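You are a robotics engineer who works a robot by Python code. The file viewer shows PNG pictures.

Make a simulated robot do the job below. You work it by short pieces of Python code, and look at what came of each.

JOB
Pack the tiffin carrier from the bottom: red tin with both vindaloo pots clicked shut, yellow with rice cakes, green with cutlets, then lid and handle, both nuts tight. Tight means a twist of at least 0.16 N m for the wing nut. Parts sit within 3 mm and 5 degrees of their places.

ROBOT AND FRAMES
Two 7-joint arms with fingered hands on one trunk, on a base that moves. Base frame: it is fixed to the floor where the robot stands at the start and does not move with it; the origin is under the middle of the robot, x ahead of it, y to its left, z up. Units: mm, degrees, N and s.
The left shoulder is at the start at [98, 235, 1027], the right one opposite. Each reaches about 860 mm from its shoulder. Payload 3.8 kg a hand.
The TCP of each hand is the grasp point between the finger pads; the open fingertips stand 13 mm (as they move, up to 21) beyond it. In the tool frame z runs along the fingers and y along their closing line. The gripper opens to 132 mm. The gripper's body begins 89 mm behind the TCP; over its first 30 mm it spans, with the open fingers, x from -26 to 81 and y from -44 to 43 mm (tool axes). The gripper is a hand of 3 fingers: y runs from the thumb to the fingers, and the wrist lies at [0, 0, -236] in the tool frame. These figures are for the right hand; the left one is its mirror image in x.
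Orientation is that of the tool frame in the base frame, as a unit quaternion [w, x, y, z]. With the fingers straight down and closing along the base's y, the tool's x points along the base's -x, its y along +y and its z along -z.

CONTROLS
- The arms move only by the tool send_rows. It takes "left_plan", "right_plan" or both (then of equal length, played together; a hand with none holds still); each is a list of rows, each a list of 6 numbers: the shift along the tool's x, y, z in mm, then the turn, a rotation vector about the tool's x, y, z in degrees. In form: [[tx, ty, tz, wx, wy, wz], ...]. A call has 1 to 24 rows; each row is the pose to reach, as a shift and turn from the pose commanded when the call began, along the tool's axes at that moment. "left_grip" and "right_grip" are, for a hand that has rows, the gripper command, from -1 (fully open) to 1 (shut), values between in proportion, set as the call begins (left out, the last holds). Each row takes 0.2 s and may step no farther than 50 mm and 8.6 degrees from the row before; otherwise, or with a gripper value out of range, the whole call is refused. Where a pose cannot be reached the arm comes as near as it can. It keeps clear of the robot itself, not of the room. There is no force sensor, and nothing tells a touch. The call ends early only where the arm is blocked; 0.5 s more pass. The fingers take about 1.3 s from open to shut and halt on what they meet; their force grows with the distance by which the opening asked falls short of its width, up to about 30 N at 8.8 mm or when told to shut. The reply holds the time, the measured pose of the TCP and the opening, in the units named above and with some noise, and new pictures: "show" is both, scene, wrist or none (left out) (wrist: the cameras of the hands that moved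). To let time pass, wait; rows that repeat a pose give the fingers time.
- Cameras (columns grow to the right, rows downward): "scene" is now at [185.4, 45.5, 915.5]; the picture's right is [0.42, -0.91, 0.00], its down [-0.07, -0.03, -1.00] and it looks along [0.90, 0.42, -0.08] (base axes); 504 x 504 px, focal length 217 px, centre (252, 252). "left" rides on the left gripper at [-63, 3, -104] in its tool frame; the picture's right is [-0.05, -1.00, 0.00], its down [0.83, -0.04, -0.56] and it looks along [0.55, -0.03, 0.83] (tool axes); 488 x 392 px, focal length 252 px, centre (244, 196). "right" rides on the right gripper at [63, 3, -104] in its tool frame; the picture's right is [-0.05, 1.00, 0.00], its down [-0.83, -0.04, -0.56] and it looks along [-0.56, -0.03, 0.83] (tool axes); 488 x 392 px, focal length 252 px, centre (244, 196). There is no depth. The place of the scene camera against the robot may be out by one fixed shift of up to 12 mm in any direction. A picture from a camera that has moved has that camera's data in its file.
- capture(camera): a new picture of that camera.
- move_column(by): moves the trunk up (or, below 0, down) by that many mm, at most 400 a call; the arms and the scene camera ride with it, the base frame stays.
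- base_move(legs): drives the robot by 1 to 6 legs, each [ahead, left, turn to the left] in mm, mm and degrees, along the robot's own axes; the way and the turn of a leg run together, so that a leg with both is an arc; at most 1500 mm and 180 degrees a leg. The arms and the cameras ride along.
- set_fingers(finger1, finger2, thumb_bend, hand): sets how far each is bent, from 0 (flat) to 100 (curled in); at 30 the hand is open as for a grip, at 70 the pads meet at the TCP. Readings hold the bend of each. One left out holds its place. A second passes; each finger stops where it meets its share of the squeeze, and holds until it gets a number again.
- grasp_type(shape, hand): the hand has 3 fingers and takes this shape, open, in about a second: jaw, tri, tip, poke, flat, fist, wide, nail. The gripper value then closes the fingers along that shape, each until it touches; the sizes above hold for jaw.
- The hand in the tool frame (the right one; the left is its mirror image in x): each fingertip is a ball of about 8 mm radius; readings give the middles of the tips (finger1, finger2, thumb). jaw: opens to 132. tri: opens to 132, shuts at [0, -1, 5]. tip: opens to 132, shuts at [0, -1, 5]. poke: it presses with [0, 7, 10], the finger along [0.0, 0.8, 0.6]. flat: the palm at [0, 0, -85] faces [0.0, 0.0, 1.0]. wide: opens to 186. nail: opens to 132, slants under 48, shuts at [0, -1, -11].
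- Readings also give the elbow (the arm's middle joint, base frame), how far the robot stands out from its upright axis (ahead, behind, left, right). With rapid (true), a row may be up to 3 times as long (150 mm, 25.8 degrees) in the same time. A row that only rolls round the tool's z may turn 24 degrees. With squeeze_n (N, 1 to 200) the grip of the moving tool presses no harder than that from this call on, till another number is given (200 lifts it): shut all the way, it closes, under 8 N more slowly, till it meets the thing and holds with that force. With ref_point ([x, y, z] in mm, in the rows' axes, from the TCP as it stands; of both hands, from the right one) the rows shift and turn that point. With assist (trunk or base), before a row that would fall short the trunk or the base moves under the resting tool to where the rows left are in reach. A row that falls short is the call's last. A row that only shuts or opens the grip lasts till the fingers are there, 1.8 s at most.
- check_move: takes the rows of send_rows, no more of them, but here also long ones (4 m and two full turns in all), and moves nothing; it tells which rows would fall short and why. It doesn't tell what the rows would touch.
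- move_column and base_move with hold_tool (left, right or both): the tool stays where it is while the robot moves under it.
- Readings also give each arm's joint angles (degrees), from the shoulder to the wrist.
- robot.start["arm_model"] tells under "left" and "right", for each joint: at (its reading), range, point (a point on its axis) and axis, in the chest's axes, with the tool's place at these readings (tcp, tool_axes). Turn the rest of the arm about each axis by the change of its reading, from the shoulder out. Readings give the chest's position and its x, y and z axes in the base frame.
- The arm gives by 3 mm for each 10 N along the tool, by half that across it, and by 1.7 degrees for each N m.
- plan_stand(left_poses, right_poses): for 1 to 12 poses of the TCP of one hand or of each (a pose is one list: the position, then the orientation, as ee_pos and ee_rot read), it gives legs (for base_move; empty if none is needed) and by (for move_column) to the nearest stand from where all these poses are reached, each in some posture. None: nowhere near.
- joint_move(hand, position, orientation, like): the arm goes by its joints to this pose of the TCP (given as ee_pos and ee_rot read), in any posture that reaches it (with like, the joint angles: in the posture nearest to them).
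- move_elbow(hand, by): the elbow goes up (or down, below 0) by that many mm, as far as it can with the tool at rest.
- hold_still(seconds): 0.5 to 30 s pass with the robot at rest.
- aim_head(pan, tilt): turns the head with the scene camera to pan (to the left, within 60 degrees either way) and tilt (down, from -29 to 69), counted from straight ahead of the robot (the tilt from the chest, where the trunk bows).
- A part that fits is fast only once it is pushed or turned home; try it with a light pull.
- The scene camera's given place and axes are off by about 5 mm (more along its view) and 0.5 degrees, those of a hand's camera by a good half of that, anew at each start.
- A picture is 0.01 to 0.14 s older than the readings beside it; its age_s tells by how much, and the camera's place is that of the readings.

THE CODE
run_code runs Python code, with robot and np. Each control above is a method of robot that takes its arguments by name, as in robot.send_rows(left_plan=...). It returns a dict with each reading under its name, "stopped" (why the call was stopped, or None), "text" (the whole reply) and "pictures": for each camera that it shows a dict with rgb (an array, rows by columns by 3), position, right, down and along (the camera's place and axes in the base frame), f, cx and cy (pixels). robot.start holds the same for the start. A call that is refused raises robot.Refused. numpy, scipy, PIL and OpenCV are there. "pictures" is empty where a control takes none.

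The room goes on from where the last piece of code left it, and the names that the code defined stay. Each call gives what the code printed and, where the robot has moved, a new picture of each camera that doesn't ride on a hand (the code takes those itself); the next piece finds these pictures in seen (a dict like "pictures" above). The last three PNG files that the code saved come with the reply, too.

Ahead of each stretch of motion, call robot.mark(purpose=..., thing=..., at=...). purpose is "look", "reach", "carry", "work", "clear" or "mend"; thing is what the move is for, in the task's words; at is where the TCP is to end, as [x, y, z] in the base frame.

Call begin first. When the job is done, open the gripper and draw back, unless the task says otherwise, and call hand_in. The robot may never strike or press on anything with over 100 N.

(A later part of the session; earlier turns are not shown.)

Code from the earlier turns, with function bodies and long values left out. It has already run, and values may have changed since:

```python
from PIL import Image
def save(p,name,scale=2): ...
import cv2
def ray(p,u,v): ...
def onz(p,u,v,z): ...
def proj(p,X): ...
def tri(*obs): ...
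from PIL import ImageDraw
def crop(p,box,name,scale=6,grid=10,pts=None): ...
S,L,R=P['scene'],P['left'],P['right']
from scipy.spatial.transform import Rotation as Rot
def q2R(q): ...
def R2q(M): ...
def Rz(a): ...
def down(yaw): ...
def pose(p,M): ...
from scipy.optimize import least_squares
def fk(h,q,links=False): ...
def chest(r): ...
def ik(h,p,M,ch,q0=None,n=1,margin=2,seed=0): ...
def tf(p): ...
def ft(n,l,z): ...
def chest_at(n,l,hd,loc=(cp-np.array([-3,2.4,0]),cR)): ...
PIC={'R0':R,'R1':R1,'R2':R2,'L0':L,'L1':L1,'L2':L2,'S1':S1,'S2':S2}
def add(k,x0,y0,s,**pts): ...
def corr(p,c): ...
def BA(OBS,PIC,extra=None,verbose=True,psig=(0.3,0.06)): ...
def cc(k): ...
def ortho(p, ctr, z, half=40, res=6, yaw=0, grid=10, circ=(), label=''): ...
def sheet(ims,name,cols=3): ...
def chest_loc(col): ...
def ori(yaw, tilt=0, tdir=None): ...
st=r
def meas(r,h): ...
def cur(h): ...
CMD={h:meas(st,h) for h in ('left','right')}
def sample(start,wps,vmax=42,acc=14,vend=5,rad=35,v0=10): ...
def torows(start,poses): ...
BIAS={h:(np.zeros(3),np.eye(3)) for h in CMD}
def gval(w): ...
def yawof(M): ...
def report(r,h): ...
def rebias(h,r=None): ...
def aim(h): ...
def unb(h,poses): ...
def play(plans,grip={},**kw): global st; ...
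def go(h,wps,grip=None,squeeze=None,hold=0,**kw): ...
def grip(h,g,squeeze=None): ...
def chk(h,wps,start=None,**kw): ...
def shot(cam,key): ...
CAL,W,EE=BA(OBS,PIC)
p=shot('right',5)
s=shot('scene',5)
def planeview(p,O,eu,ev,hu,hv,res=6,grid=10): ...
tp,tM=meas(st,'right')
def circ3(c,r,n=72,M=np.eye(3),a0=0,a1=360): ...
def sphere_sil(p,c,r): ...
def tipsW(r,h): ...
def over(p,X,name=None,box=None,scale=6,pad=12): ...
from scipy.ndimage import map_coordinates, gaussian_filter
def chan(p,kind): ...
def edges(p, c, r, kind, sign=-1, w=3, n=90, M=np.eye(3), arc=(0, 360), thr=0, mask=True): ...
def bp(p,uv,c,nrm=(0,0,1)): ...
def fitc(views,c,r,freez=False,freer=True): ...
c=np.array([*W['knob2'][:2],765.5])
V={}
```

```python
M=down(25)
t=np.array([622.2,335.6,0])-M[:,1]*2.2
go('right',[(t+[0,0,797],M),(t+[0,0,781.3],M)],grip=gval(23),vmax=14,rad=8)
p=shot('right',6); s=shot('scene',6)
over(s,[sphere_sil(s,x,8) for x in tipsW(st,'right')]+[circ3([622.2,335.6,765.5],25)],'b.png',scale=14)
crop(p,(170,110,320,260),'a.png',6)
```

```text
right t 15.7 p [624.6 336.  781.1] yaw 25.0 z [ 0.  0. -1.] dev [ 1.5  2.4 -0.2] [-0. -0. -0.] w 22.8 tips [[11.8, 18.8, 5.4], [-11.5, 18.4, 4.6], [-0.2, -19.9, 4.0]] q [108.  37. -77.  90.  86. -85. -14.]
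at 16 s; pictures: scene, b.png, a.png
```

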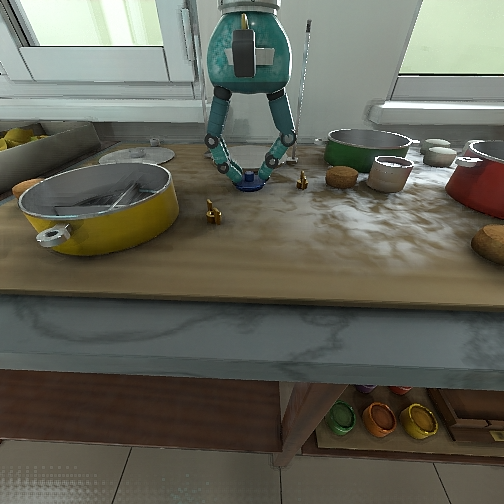

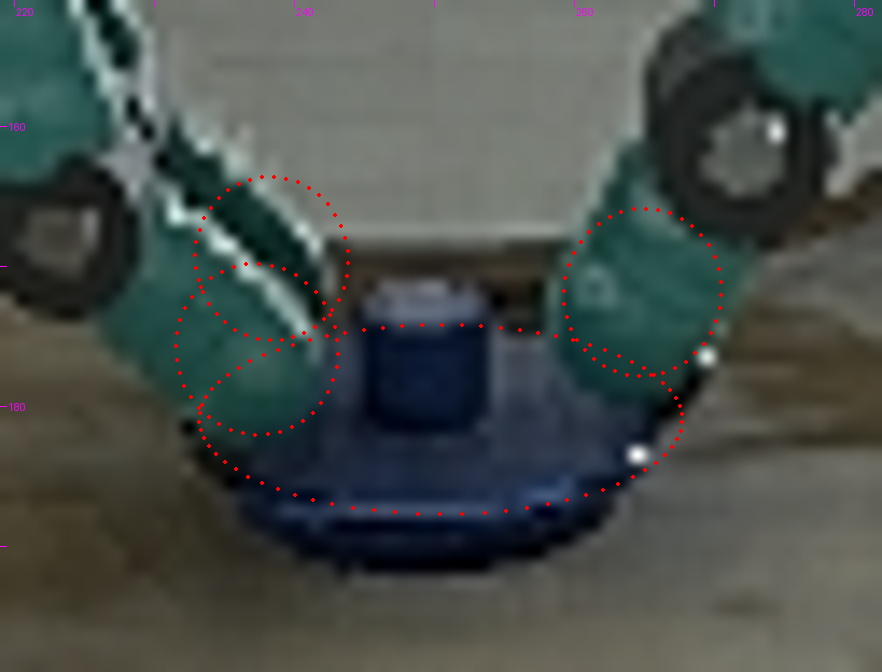

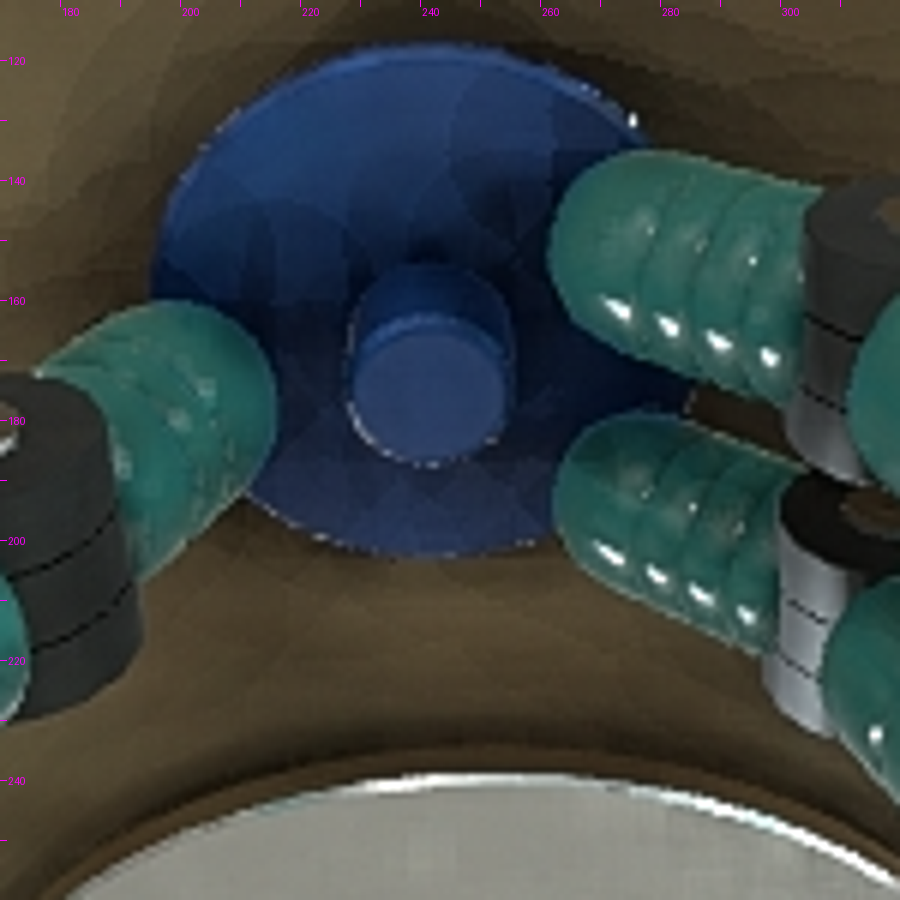

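```python
print(st['right_bend'],st['chest position'],st['robot x, y, heading'])
c=np.array([622.2,335.6,765.5])
V['R6']=(p,edges(p,c,25,'blue',thr=0.02)); C,_=fitc([V['R6']],c,25)
fitc([V['R6'],V['R5']],c,25,freez=True);fitc([V['R6'],V['R5'],V['R4']],c,25,freez=True)
tp,tM=meas(st,'right'); print('in tool',tM.T@(C-tp))
print('cam in tool',tM.T@(PIC['R6']['position']-tp))
for z in (776,777,778): print(onz(p,170+430/6,110+395/6,z))
```

```text
[63.0, 63.0, 63.0] [202.7, 142.3, 1068.2] [163.8, 126.6, 25.1]
circle [620.95 336.95 765.5 ] r 25.24 n [53] mad 0.11
circle [626.28 337.73 755.33] r 27.06 n [53, 56] mad 0.20
circle [621.65 337.4  764.5 ] r 25.58 n [53, 56, 90] mad 0.25
in tool [ 2.91286697  2.39839387 15.6       ]
cam in tool [  62.80931916    4.63566899 -104.5       ]
[621.94531973 337.14758488 776.        ]
[621.42317136 336.95229753 777.        ]
[620.90102299 336.75701018 778.        ]
at 16 s; pictures: none, as the robot has not moved
```

```python
for i in range(4):
    r=robot.capture(camera='right'); q=r['pictures']['right']; print(q['position'],q['right'],q['along'],q['age_s'],r['taken'])
print(st['right_ee_pos'],st['right_ee_rot'],CMD['right'][0],st['right_joint angles'])
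cp_,cR_=chest(st); a,B=fk('right',st['right_joint angles']); print('fk',cp_+cR_@a)
print(robot.check_move(right_plan=[[0,0,0,0,0,0]]))
print('R5',PIC['R5']['position'],'R4',PIC['R4']['position'],'R6',PIC['R6']['position'])
```

```text
[565.7 313.8 885.6] [-0.3752  0.9269 -0.0024] [ 0.5149  0.2062 -0.8321] 0.043 
[565.7 313.8 885.6] [-0.3752  0.9269 -0.0024] [ 0.5149  0.2062 -0.8321] 0.043 
[565.7 313.8 885.6] [-0.3752  0.9269 -0.0024] [ 0.5149  0.2062 -0.8321] 0.043 
[565.7 313.8 885.6] [-0.3752  0.9269 -0.0024] [ 0.5149  0.2062 -0.8321] 0.043 
[624.6, 336.0, 781.1] [0.0, -0.216, 0.976, 0.0] [625.07004411 338.09267745 781.3       ] [108.4, 37.1, -77.4, 89.8, 86.0, -84.9, -13.7]
fk [624.43027338 336.34036841 782.4586831 ]
{'stopped': None, 'text': 'every row is in reach\nright fingertips at the last pose, as now bent (base frame): [[606.0, 348.0, 775.0], [627.0, 358.0, 775.0], [633.0, 317.0, 776.0]]', 'every row is in reach': '', 'right fingertips at the last pose, as now bent (base frame)': [[606.0, 348.0, 775.0], [627.0, 358.0, 775.0], [633.0, 317.0, 776.0]], 'pictures': {}}
R5 [563.6 306.7 916.1] R4 [ 587.8  223.7 1155.3] R6 [565.7 313.7 885.6]
at 16 s; pictures: scene
```

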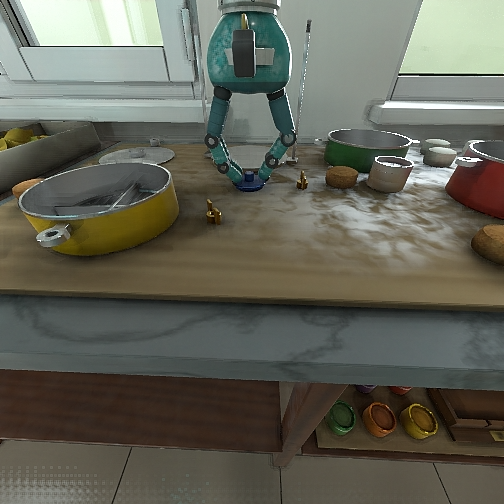

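```python
def orth(M): U,_,Vt=np.linalg.svd(M); return U@Vt
def camM(p): return orth(np.array([p['right'],p['down'],p['along']]).T)
MOUNT={'right':(np.array([63.,3,-104]),orth(q2R(st['right_ee_rot']).T@camM(PIC['R6'])+q2R(robot.start['right_ee_rot']).T@camM(R))),
       'left':(np.array([-63.,3,-104]),orth(q2R(robot.start['left_ee_rot']).T@camM(L)))}
print(MOUNT)
def toolof(k):
    h='right' if k[0]=='R' else 'left'; p=PIC[k]; M=camM(p)@MOUNT[h][1].T
    return np.array(p['position'])-M@MOUNT[h][0],M
def intool(k,X): p,M=toolof(k); return M.T@(np.array(X)-p)
def fkw(r,h): cp_,cR_=chest(r); a,B=fk(h,r[h+'_joint angles']); return cp_+cR_@a
def report(r,h):
    p,M=meas(r,h); a,A=aim(h); er=np.degrees(Rot.from_matrix(M@A.T).as_rotvec())
    print(h,'t',r['clock'],'p',p,'yaw %.1f'%yawof(M),'dev',(p-a).round(1),'fkdev',(fkw(r,h)-a).round(1),er.round(1),'w',r[h+'_width'],'bend',r[h+'_bend'],'tips',r[h+'_fingertips'],'q',np.round(r[h+'_joint angles']).astype(int).tolist(),'chest',r['chest position'])
BIAS['right']=(np.array([-0.7,-1.8,0.]),np.eye(3))
a,A=aim('right'); t=a+A@np.array([3.1,-1.5,0]); t[2]=779.6
play({'right':[(t,A)]*2})
robot.mark(purpose='reach',thing='vindaloo pot lid',at=[float(x) for x in t])
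grip('right',1,squeeze=14)
p=shot('right',7); s=shot('scene',7)
crop(p,(170,110,320,260),'a.png',6);crop(s,(215,150,285,200),'b.png',14)
```

```text
{'right': (array([  63.,    3., -104.]), array([[-5.21974354e-02, -8.30587965e-01, -5.54435804e-01],
       [ 9.98636331e-01, -4.28846031e-02, -2.97722839e-02],
       [ 9.51741338e-04, -5.55233774e-01,  8.31693784e-01]])), 'left': (array([ -63.,    3., -104.]), array([[-0.05318337,  0.82985198,  0.55544327],
       [-0.9985824 , -0.04298547, -0.03139186],
       [-0.00217461, -0.55632539,  0.83096169]]))}
right t 16.5 p [623.8 333.3 779.5] yaw 25.1 dev [ 1.6 -0.3 -0.1] fkdev [ 0.5 -0.4  2. ] [-0.1  0.3  0. ] w 23.2 bend [63.0, 63.0, 63.0] tips [[11.8, 18.8, 5.4], [-11.5, 18.4, 4.6], [-0.2, -19.9, 4.0]] q [108, 38, -77, 91, 86, -85, -14] chest [202.7, 142.2, 1068.1]
right t 17.5 p [623.3 333.6 779.9] yaw 25.1 dev [ 1.1 -0.   0.3] fkdev [0.3 0.3 2.6] [-0.   0.2  0. ] w 14.6 bend [69.0, 68.0, 63.0] tips [[12.5, 10.0, 4.6], [-12.1, 12.1, 4.6], [-0.2, -19.9, 4.0]] q [108, 38, -77, 91, 86, -85, -14] chest [202.5, 142.4, 1068.1]
at 18 s; pictures: scene, a.png, b.png
```

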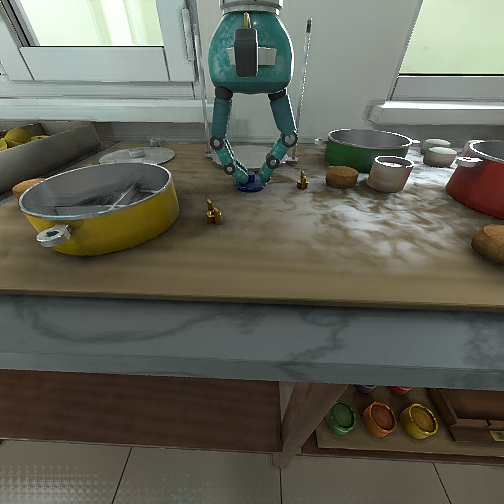

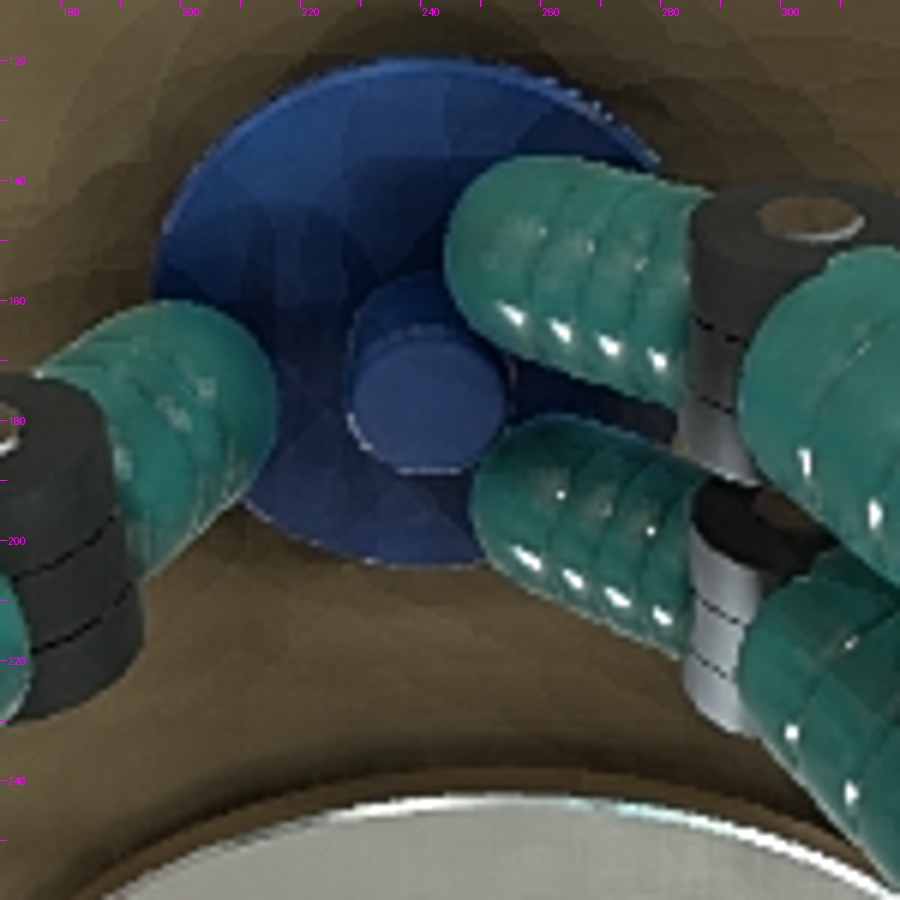

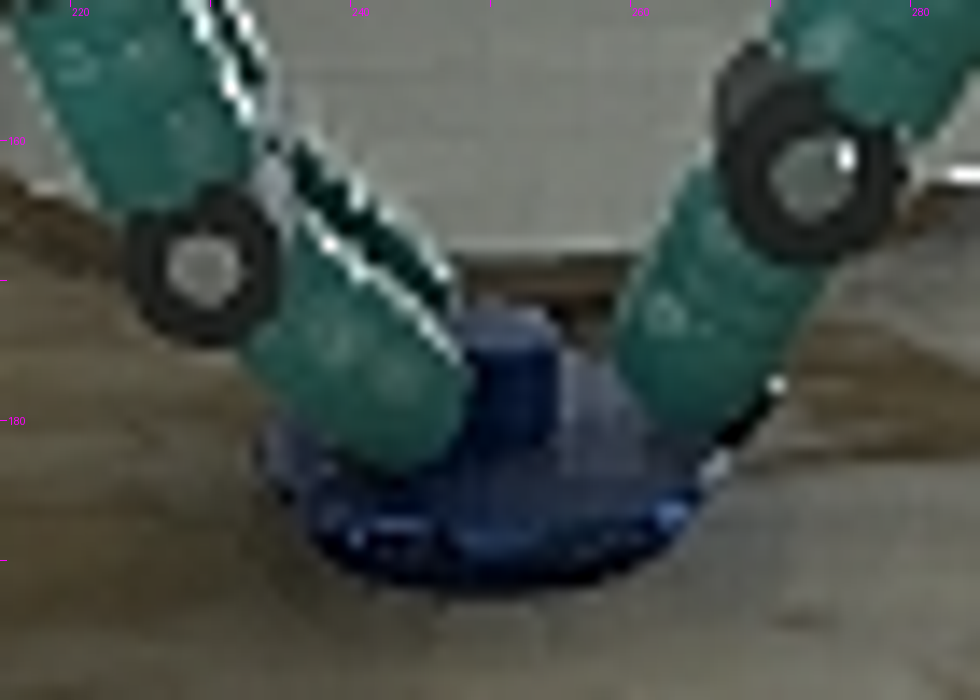

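```python
a,A=aim('right'); t=a+np.array([0,0,2.0])
robot.mark(purpose='mend',thing='vindaloo pot lid',at=[float(x) for x in t])
play({'right':[(t,A)]*4},{'right':1})
p=shot('right',8); s=shot('scene',8)
crop(p,(170,110,320,260),'a.png',6);crop(s,(215,150,285,200),'b.png',14)
```

```text
right t 18.5 p [623.5 333.1 778.8] yaw 25.1 dev [ 1.3 -0.5 -2.8] fkdev [ 0.7 -0.6 -0.4] [-0.3  0.4  0. ] w 9.7 bend [72.0, 72.0, 65.0] tips [[11.4, 3.8, 2.5], [-12.3, 4.6, 3.6], [0.6, -14.1, 2.5]] q [108, 38, -77, 90, 86, -85, -14] chest [202.9, 142.4, 1068.1]
at 19 s; pictures: scene, a.png, b.png
```

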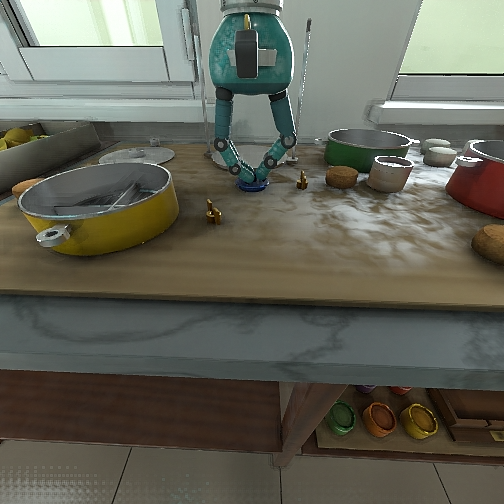

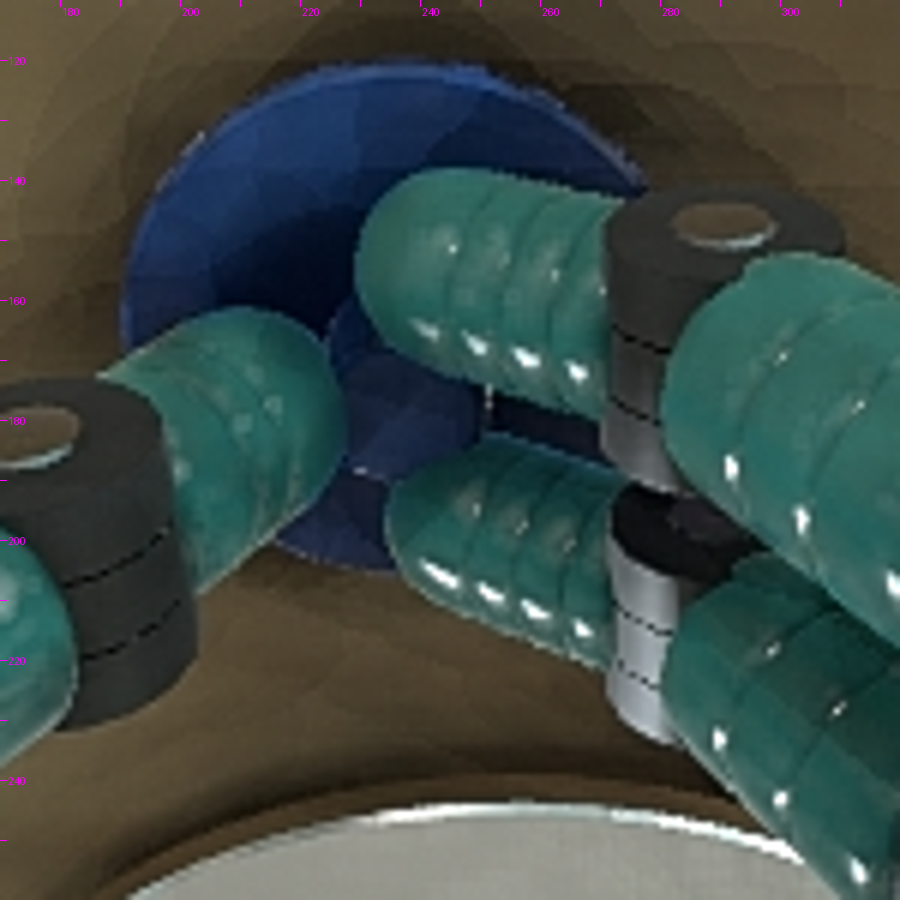

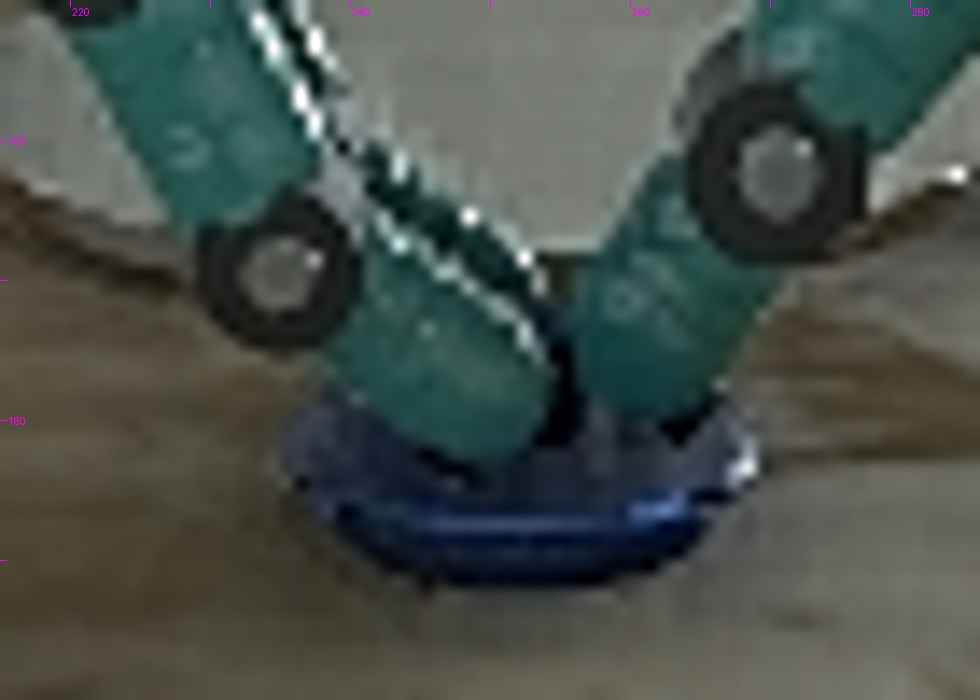

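```python
a,A=aim('right'); pb=W['potB']
t=np.array([pb[0],pb[1],838.])-A@np.array([1.0,-1.5,0])
robot.mark(purpose='carry',thing='vindaloo pot lid',at=[float(t[0]),float(t[1]),814])
go('right',[(a+[0,0,62],A),(t+[0,0,6],A),(t,A)],vmax=36,rad=40)
p=shot('right',9); s=shot('scene',9)
crop(p,(160,70,330,240),'a.png',6);crop(s,(330,70,440,200),'b.png',8)
```

```text
right t 21.1 p [704.  157.9 836.2] yaw 25.1 dev [-1.6 -0.8 -1.8] fkdev [ 0.6 -2.6 -3.1] [-0.4  0.4  0. ] w 9.2 bend [72.0, 72.0, 65.0] tips [[11.4, 3.8, 2.5], [-12.3, 4.6, 3.6], [0.6, -14.1, 2.5]] q [103, 69, -71, 106, 92, -87, -29] chest [202.7, 140.8, 1069.0]
at 21 s; pictures: scene, a.png, b.png
```

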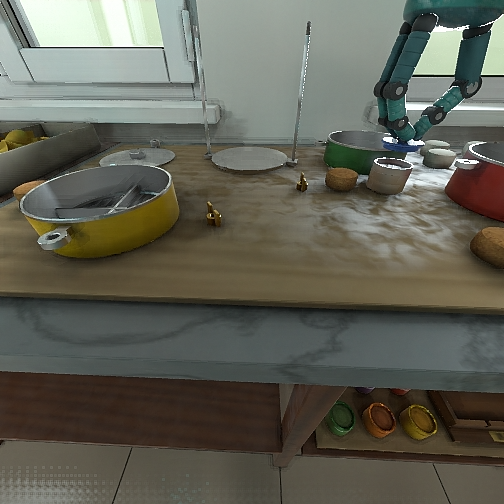

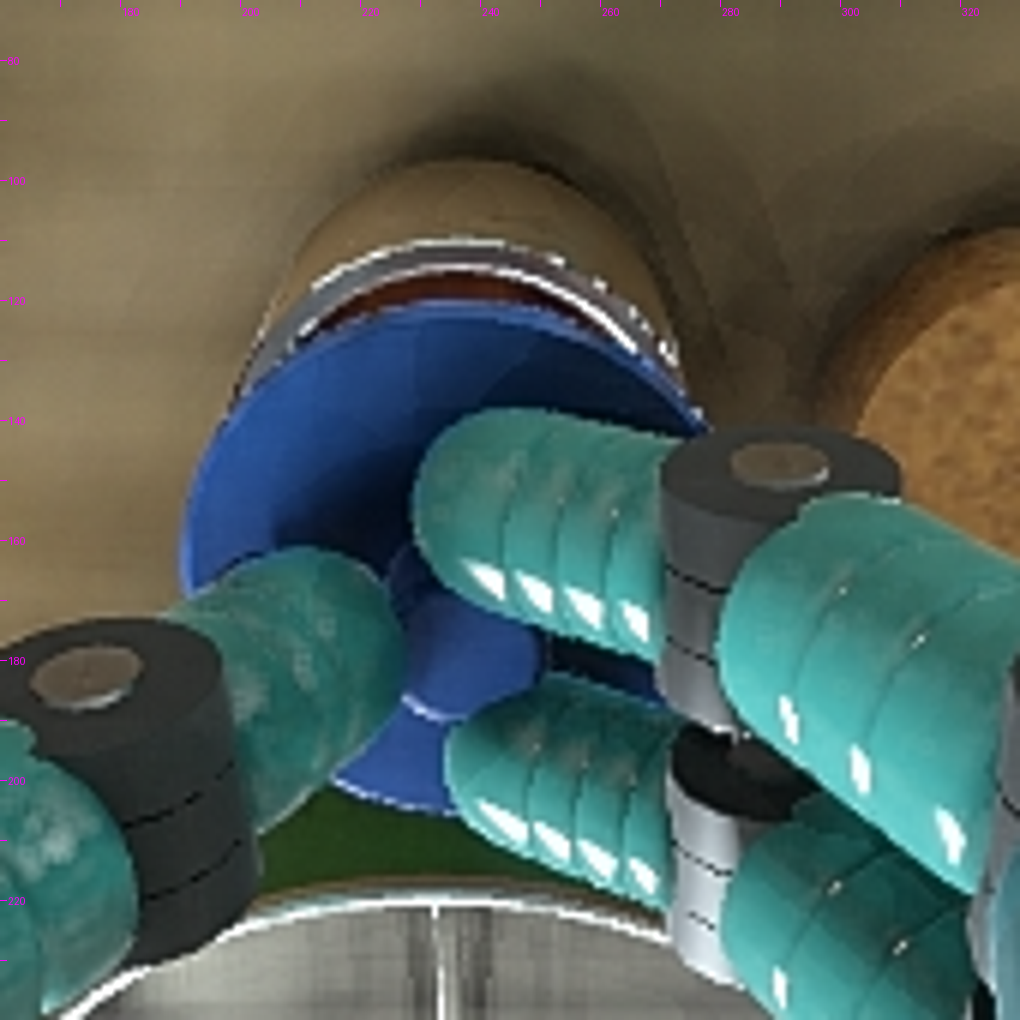

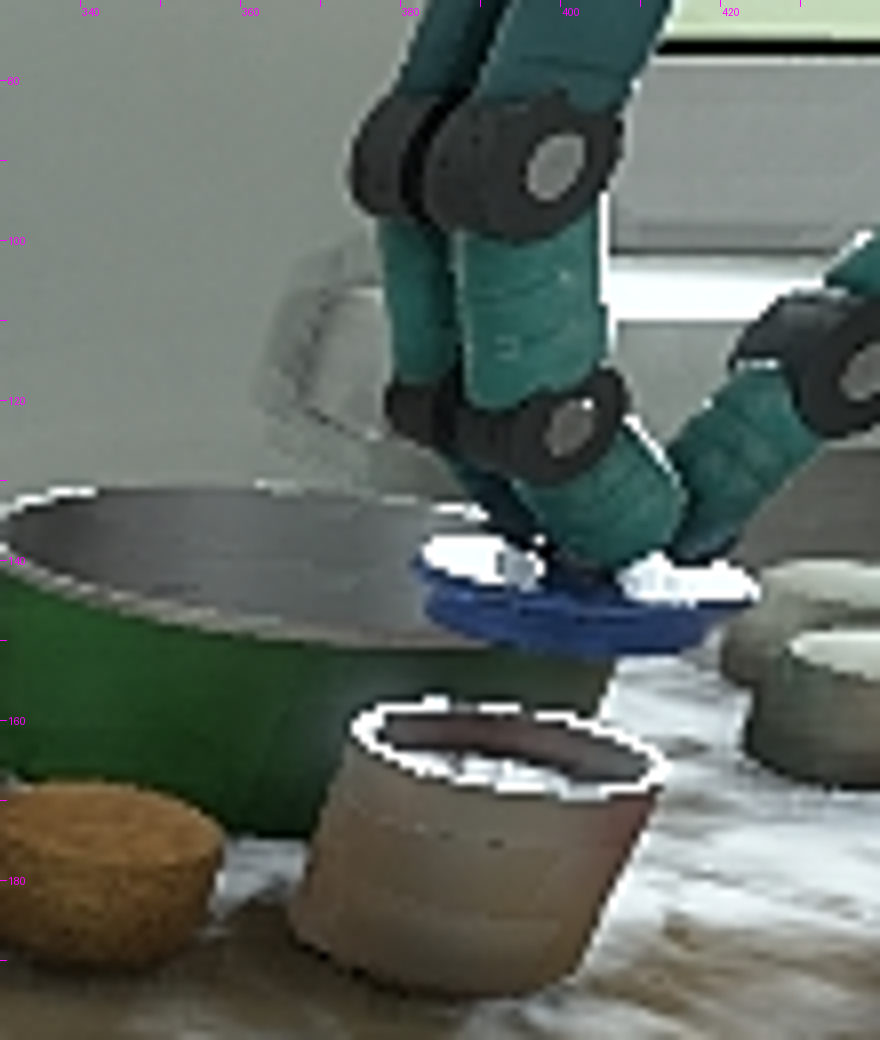

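```python
tp,tM=toolof('R9'); print('tcp cam',tp)
for k in ('R6','R7','R8'):
    q=cc(k); c=np.array([621,336,765.5]); C,_=fitc([(q,edges(q,c,25,'blue',thr=0.02,w=4))],c,25.2,freer=False); print(k,intool(k,C).round(2))
c=tp+tM@np.array([1,-1.5,14]); e=edges(p,c,25,'blue',thr=0.02)
C,_=fitc([(p,e)],c,25.2,freer=False); print(intool('R9',C))
C2,_=fitc([(p,e)],c,25.2,freer=False,freez=True); print(intool('R9',C2))
# pot rim from earlier views
pv=[]
for k in ('R2','R3','R4'):
    q=cc(k); e2=edges(q,pb,21.5,'red',thr=0.01,w=2.5); pv.append((q,e2)); fitc([pv[-1]],pb,21.5)
sheet([ortho(p,pb,792.8,32,9,25,circ=[21.5,24.5]),ortho(p,C,C[2],32,9,25,circ=[25.2]),ortho(cc('R4'),pb,792.8,32,9,25,circ=[21.5,24.5]),ortho(p,pb,757.5,32,9,25,circ=[24])],'a.png',2)
over(s,[circ3(pb,24.3),circ3(C,25.2),circ3(C-[0,0,8],21),circ3([*pb[:2],757.5],24.3)],'b.png',scale=14)
```

```text
tcp cam [706.04057053 159.29476443 836.31573757]
circle [620.96 336.89 765.5 ] r 25.20 n [54] mad 0.12
R6 [ 3.02  0.84 16.05]
circle [620.08 335.09 765.5 ] r 25.20 n [46] mad 0.12
R7 [ 1.49  0.32 17.29]
circle [622.18 331.63 765.5 ] r 25.20 n [37] mad 0.11
R8 [ 1.91 -1.36 15.25]
circle [704.4  157.24 822.33] r 25.20 n [39] mad 0.13
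[ 2.22586638 -1.17187864 14.01155079]
circle [704.52 157.23 821.92] r 25.20 n [39] mad 0.16
[ 2.11380472 -1.23187866 14.41773466]
circle [705.39 156.83 792.82] r 19.92 n [90] mad 0.32
circle [705.21 154.21 792.82] r 20.19 n [49] mad 0.42
circle [706.36 157.34 792.82] r 20.58 n [72] mad 0.22
at 21 s; pictures: a.png, b.png
```

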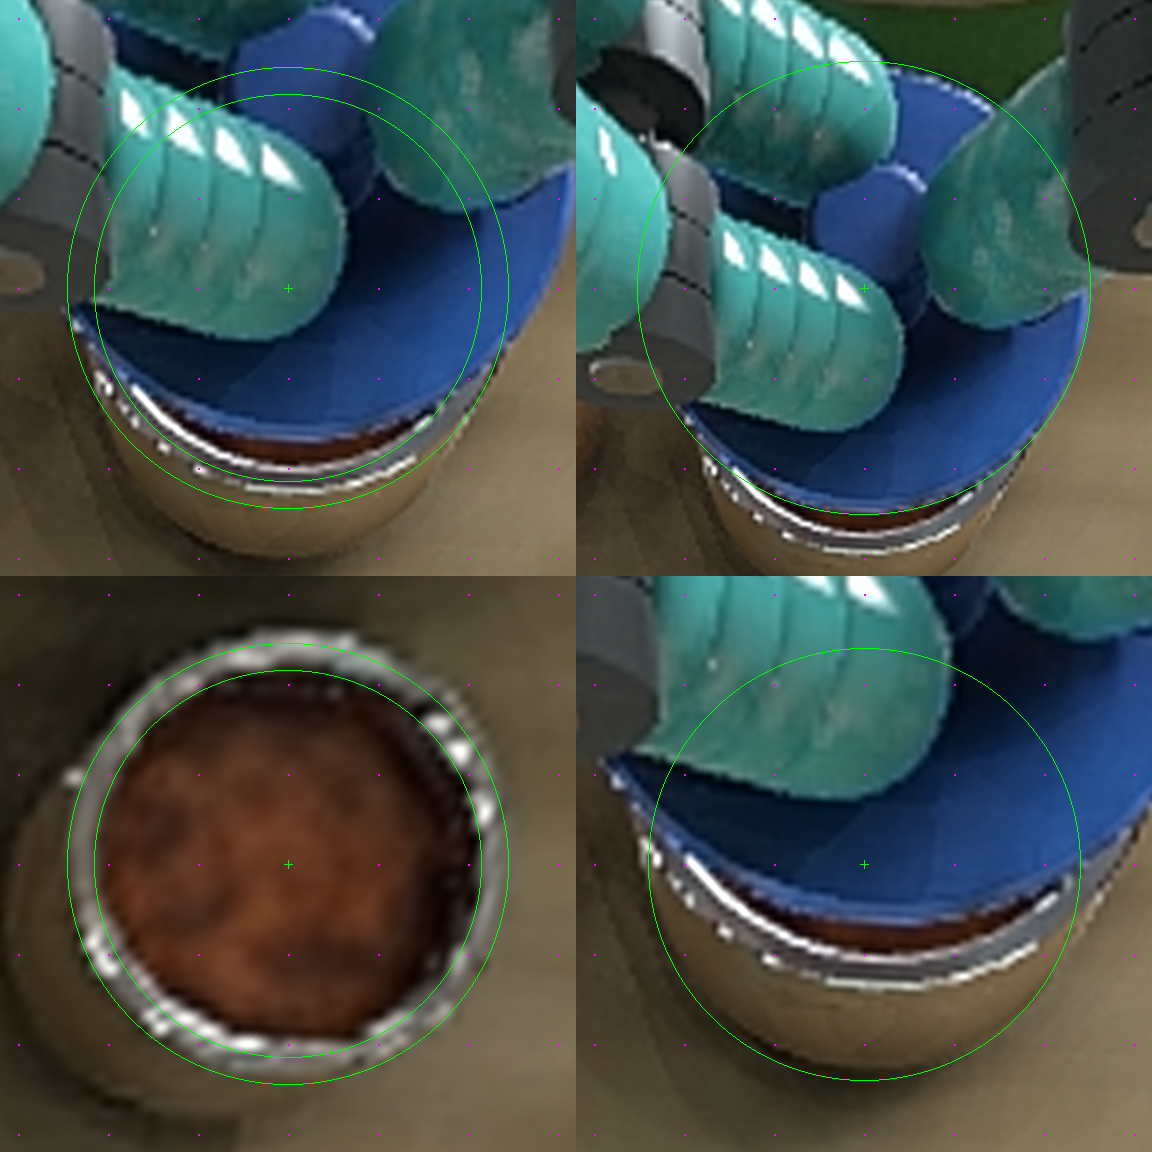

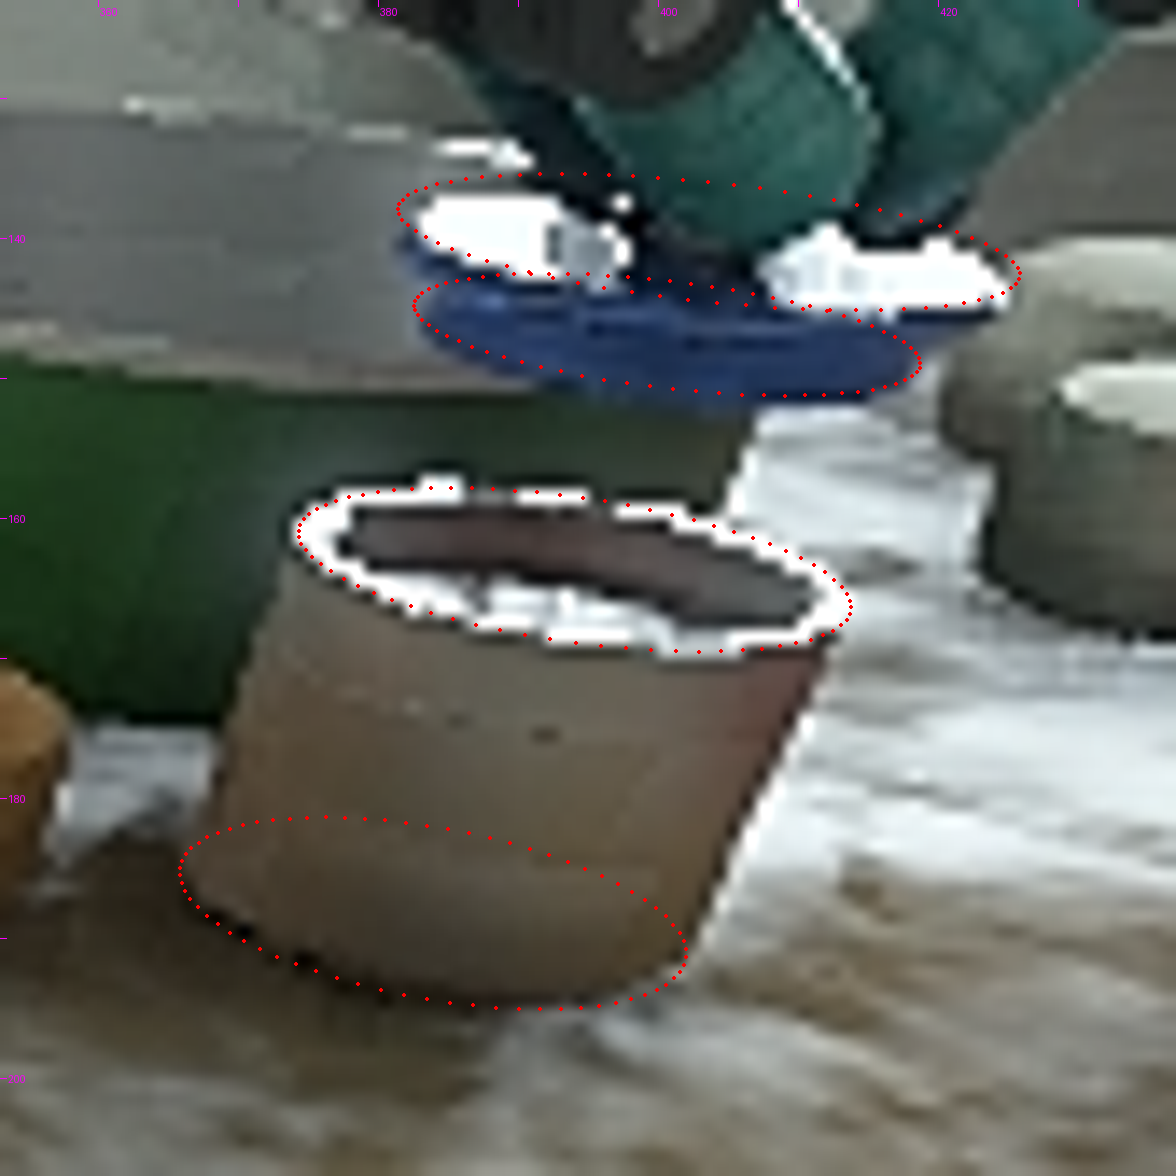

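```python
a,A=aim('right'); t=a+np.array([1.8,-0.1,0]); 
zb=1.8 # true z is about this much under the aim
go('right',[(np.r_[t[:2],825],A),(np.r_[t[:2],812.5+zb],A)],vmax=9,rad=5,v0=6,vend=3)
p=shot('right',10); s=shot('scene',10)
tp,tM=toolof('R10'); print(tp)
c=tp+tM@np.array([2.2,-1.2,14.3]); C,_=fitc([(p,edges(p,c,25,'blue',thr=0.02))],c,25.2,freer=False); print(intool('R10',C))
sheet([ortho(p,C,757.5,32,9,25,circ=[24]),ortho(p,C,C[2],32,9,25,circ=[25.2])],'a.png',2)
over(s,[circ3(pb,24.3),circ3([*pb[:2],757.5],24.3)],'b.png',scale=12,pad=20)
```

```text
right t 22.2 p [706.7 156.2 811.9] yaw 25.0 dev [-0.7 -2.4 -2.4] fkdev [ 0.2 -3.2 -3.3] [-0.5  0.5 -0.1] w 9.2 bend [72.0, 72.0, 65.0] tips [[11.4, 3.8, 2.5], [-12.3, 4.6, 3.6], [0.6, -14.1, 2.5]] q [101, 68, -72, 106, 90, -85, -30] chest [202.7, 140.8, 1069.0]
[707.26947505 157.47054096 811.32615511]
circle [706.17 155.6  797.05] r 25.20 n [40] mad 0.11
[ 1.65658625 -1.23306253 14.29501041]
at 22 s; pictures: scene, a.png, b.png
```

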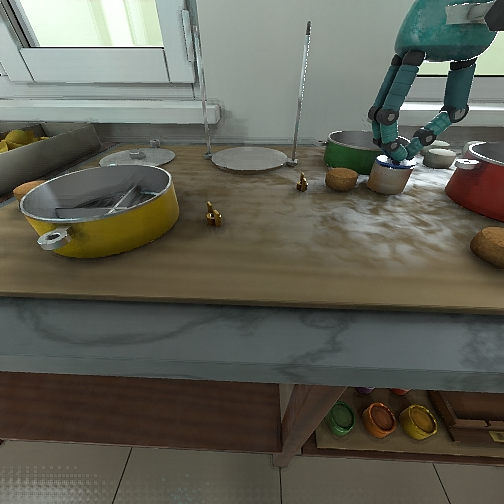

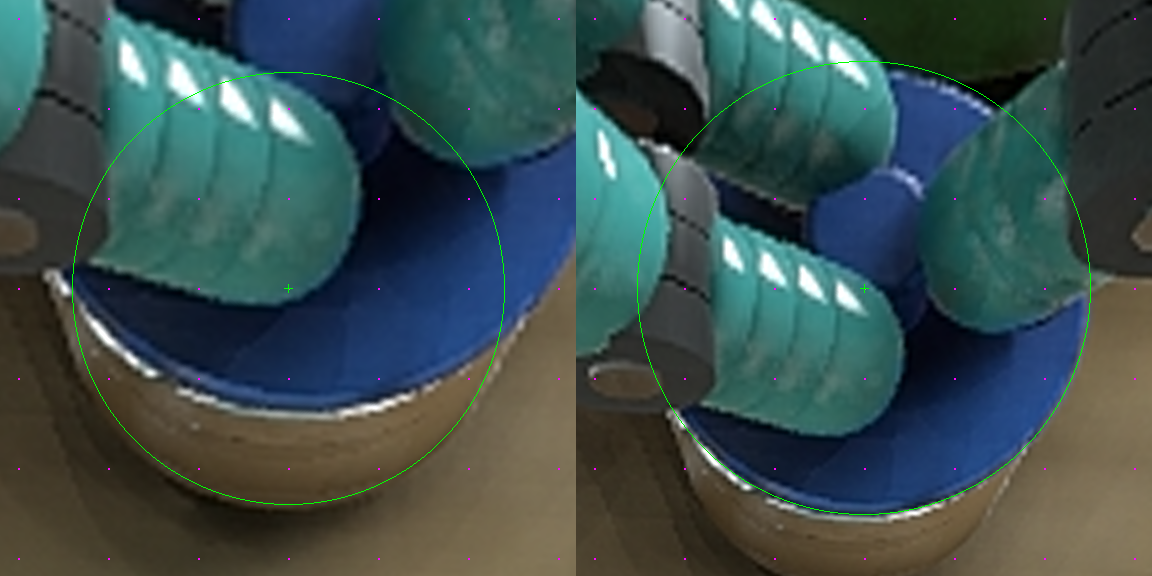

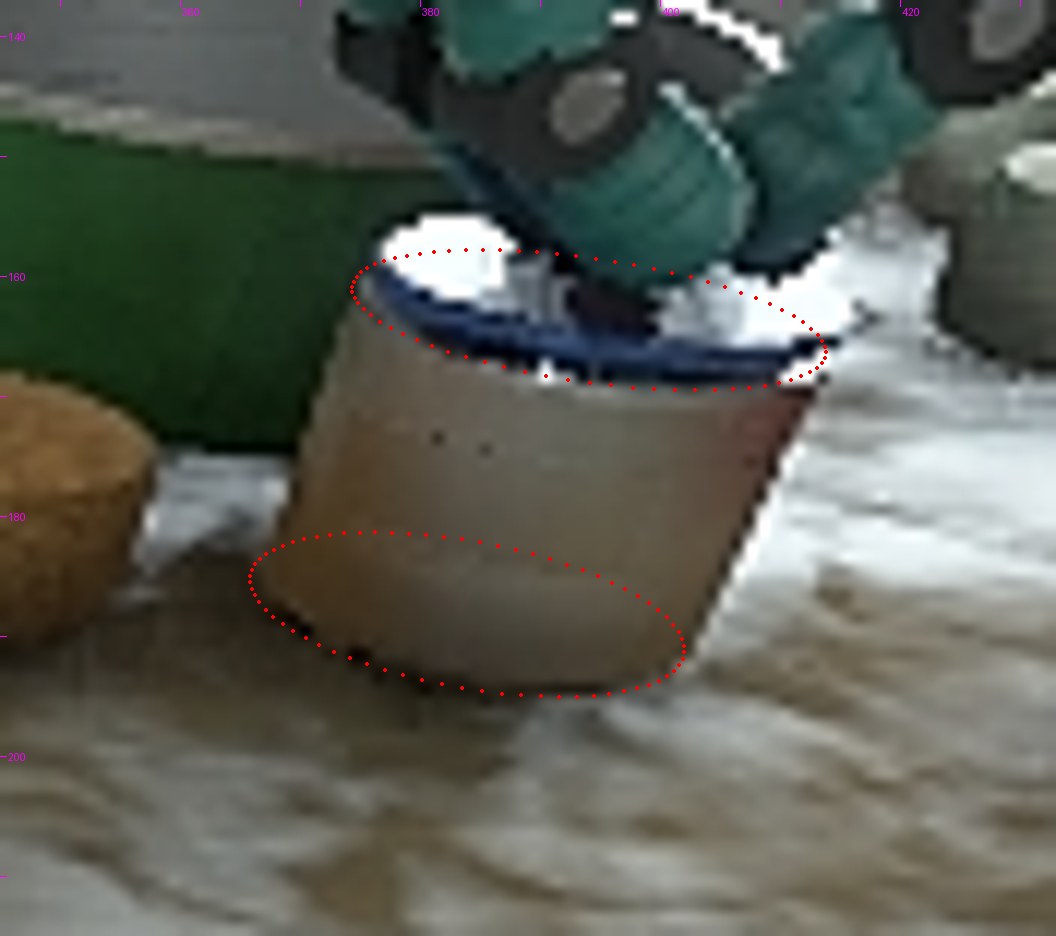

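```python
a,A=aim('right')
robot.mark(purpose='work',thing='vindaloo pot lid',at=[float(a[0]),float(a[1]),809])
play({'right':[(a-[0,0,d],A) for d in (3,6,8.5,10.5)]})
p=shot('right',11); s=shot('scene',11)
tp,tM=toolof('R11'); print(tp)
c=tp+tM@np.array([2.2,-1.2,14.3]); C,_=fitc([(p,edges(p,c,25,'blue',thr=0.02))],c,25.2,freer=False); print(intool('R11',C))
sheet([ortho(p,C,757.5,32,9,25,circ=[24]),ortho(p,C,C[2],32,9,25,circ=[25.2])],'a.png',2)
over(s,[circ3(pb,24.3),circ3([*pb[:2],757.5],24.3)],'b.png',scale=12,pad=20)
```

```text
right t 23.2 p [707.2 157.5 810.6] yaw 25.1 dev [-0.2 -1.1  6.8] fkdev [ 1.6 -0.5  6.4] [-0.4  0.1  0. ] w 10.1 bend [72.0, 72.0, 65.0] tips [[11.4, 3.8, 2.5], [-12.3, 4.6, 3.6], [0.6, -14.1, 2.5]] q [100, 68, -72, 106, 89, -85, -29] chest [202.7, 143.0, 1071.1]
[708.06648338 158.42182741 810.37870557]
circle [707.31 156.36 796.09] r 25.20 n [42] mad 0.13
[ 1.49998002 -1.50481824 14.29833496]
at 23 s; pictures: scene, a.png, b.png
```

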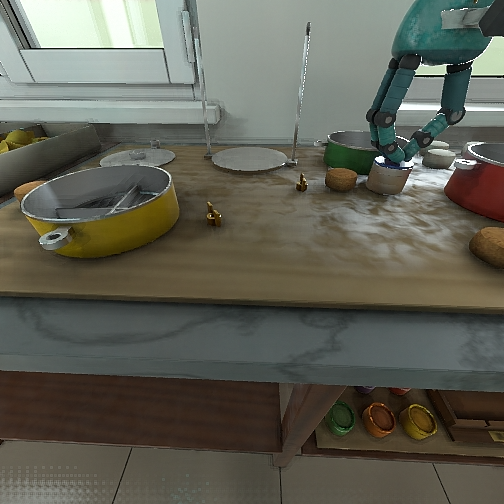

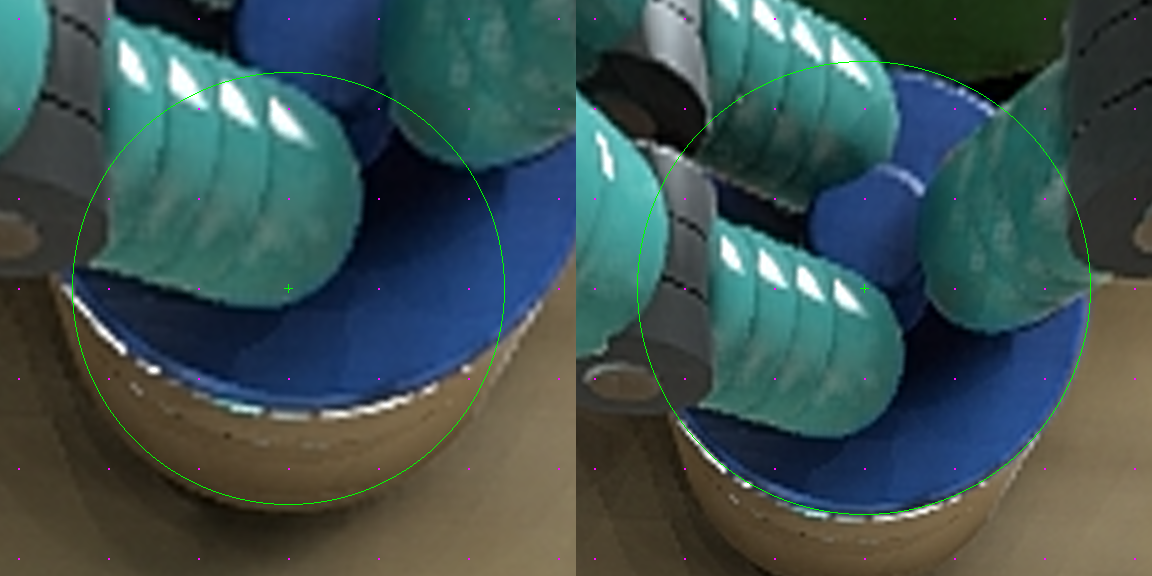

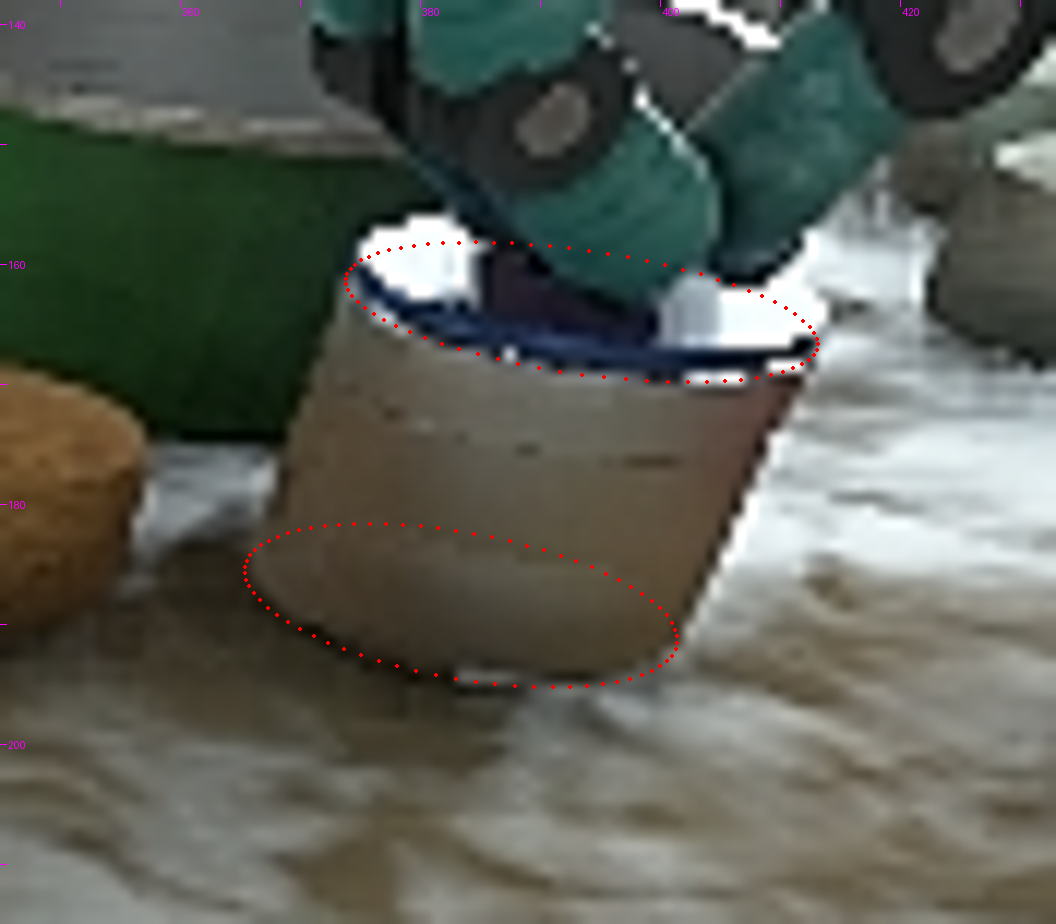

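```python
a,A=aim('right')
robot.mark(purpose='work',thing='vindaloo pot lid',at=[float(a[0]),float(a[1]),822])
play({'right':[(a+[0,0,d],A) for d in (5,9,13,17,21)]})
p=shot('right',12); s=shot('scene',12)
tp,tM=toolof('R12'); print(tp)
crop(p,(160,70,330,240),'a.png',6)
over(s,[circ3(pb,24.3),circ3([*pb[:2],757.5],24.3)],'b.png',scale=12,pad=20)
```

```text
right t 24.5 p [708.  157.2 822.8] yaw 25.0 dev [ 0.6 -1.4 -2. ] fkdev [ 2.2 -1.4 -2.3] [-0.3  0.4 -0.1] w 9.3 bend [72.0, 72.0, 65.0] tips [[11.4, 3.8, 2.5], [-12.3, 4.6, 3.6], [0.6, -14.1, 2.5]] q [101, 68, -71, 106, 91, -86, -30] chest [203.6, 141.8, 1068.4]
[708.76827367 158.92389009 822.5700021 ]
at 25 s; pictures: scene, a.png, b.png
```

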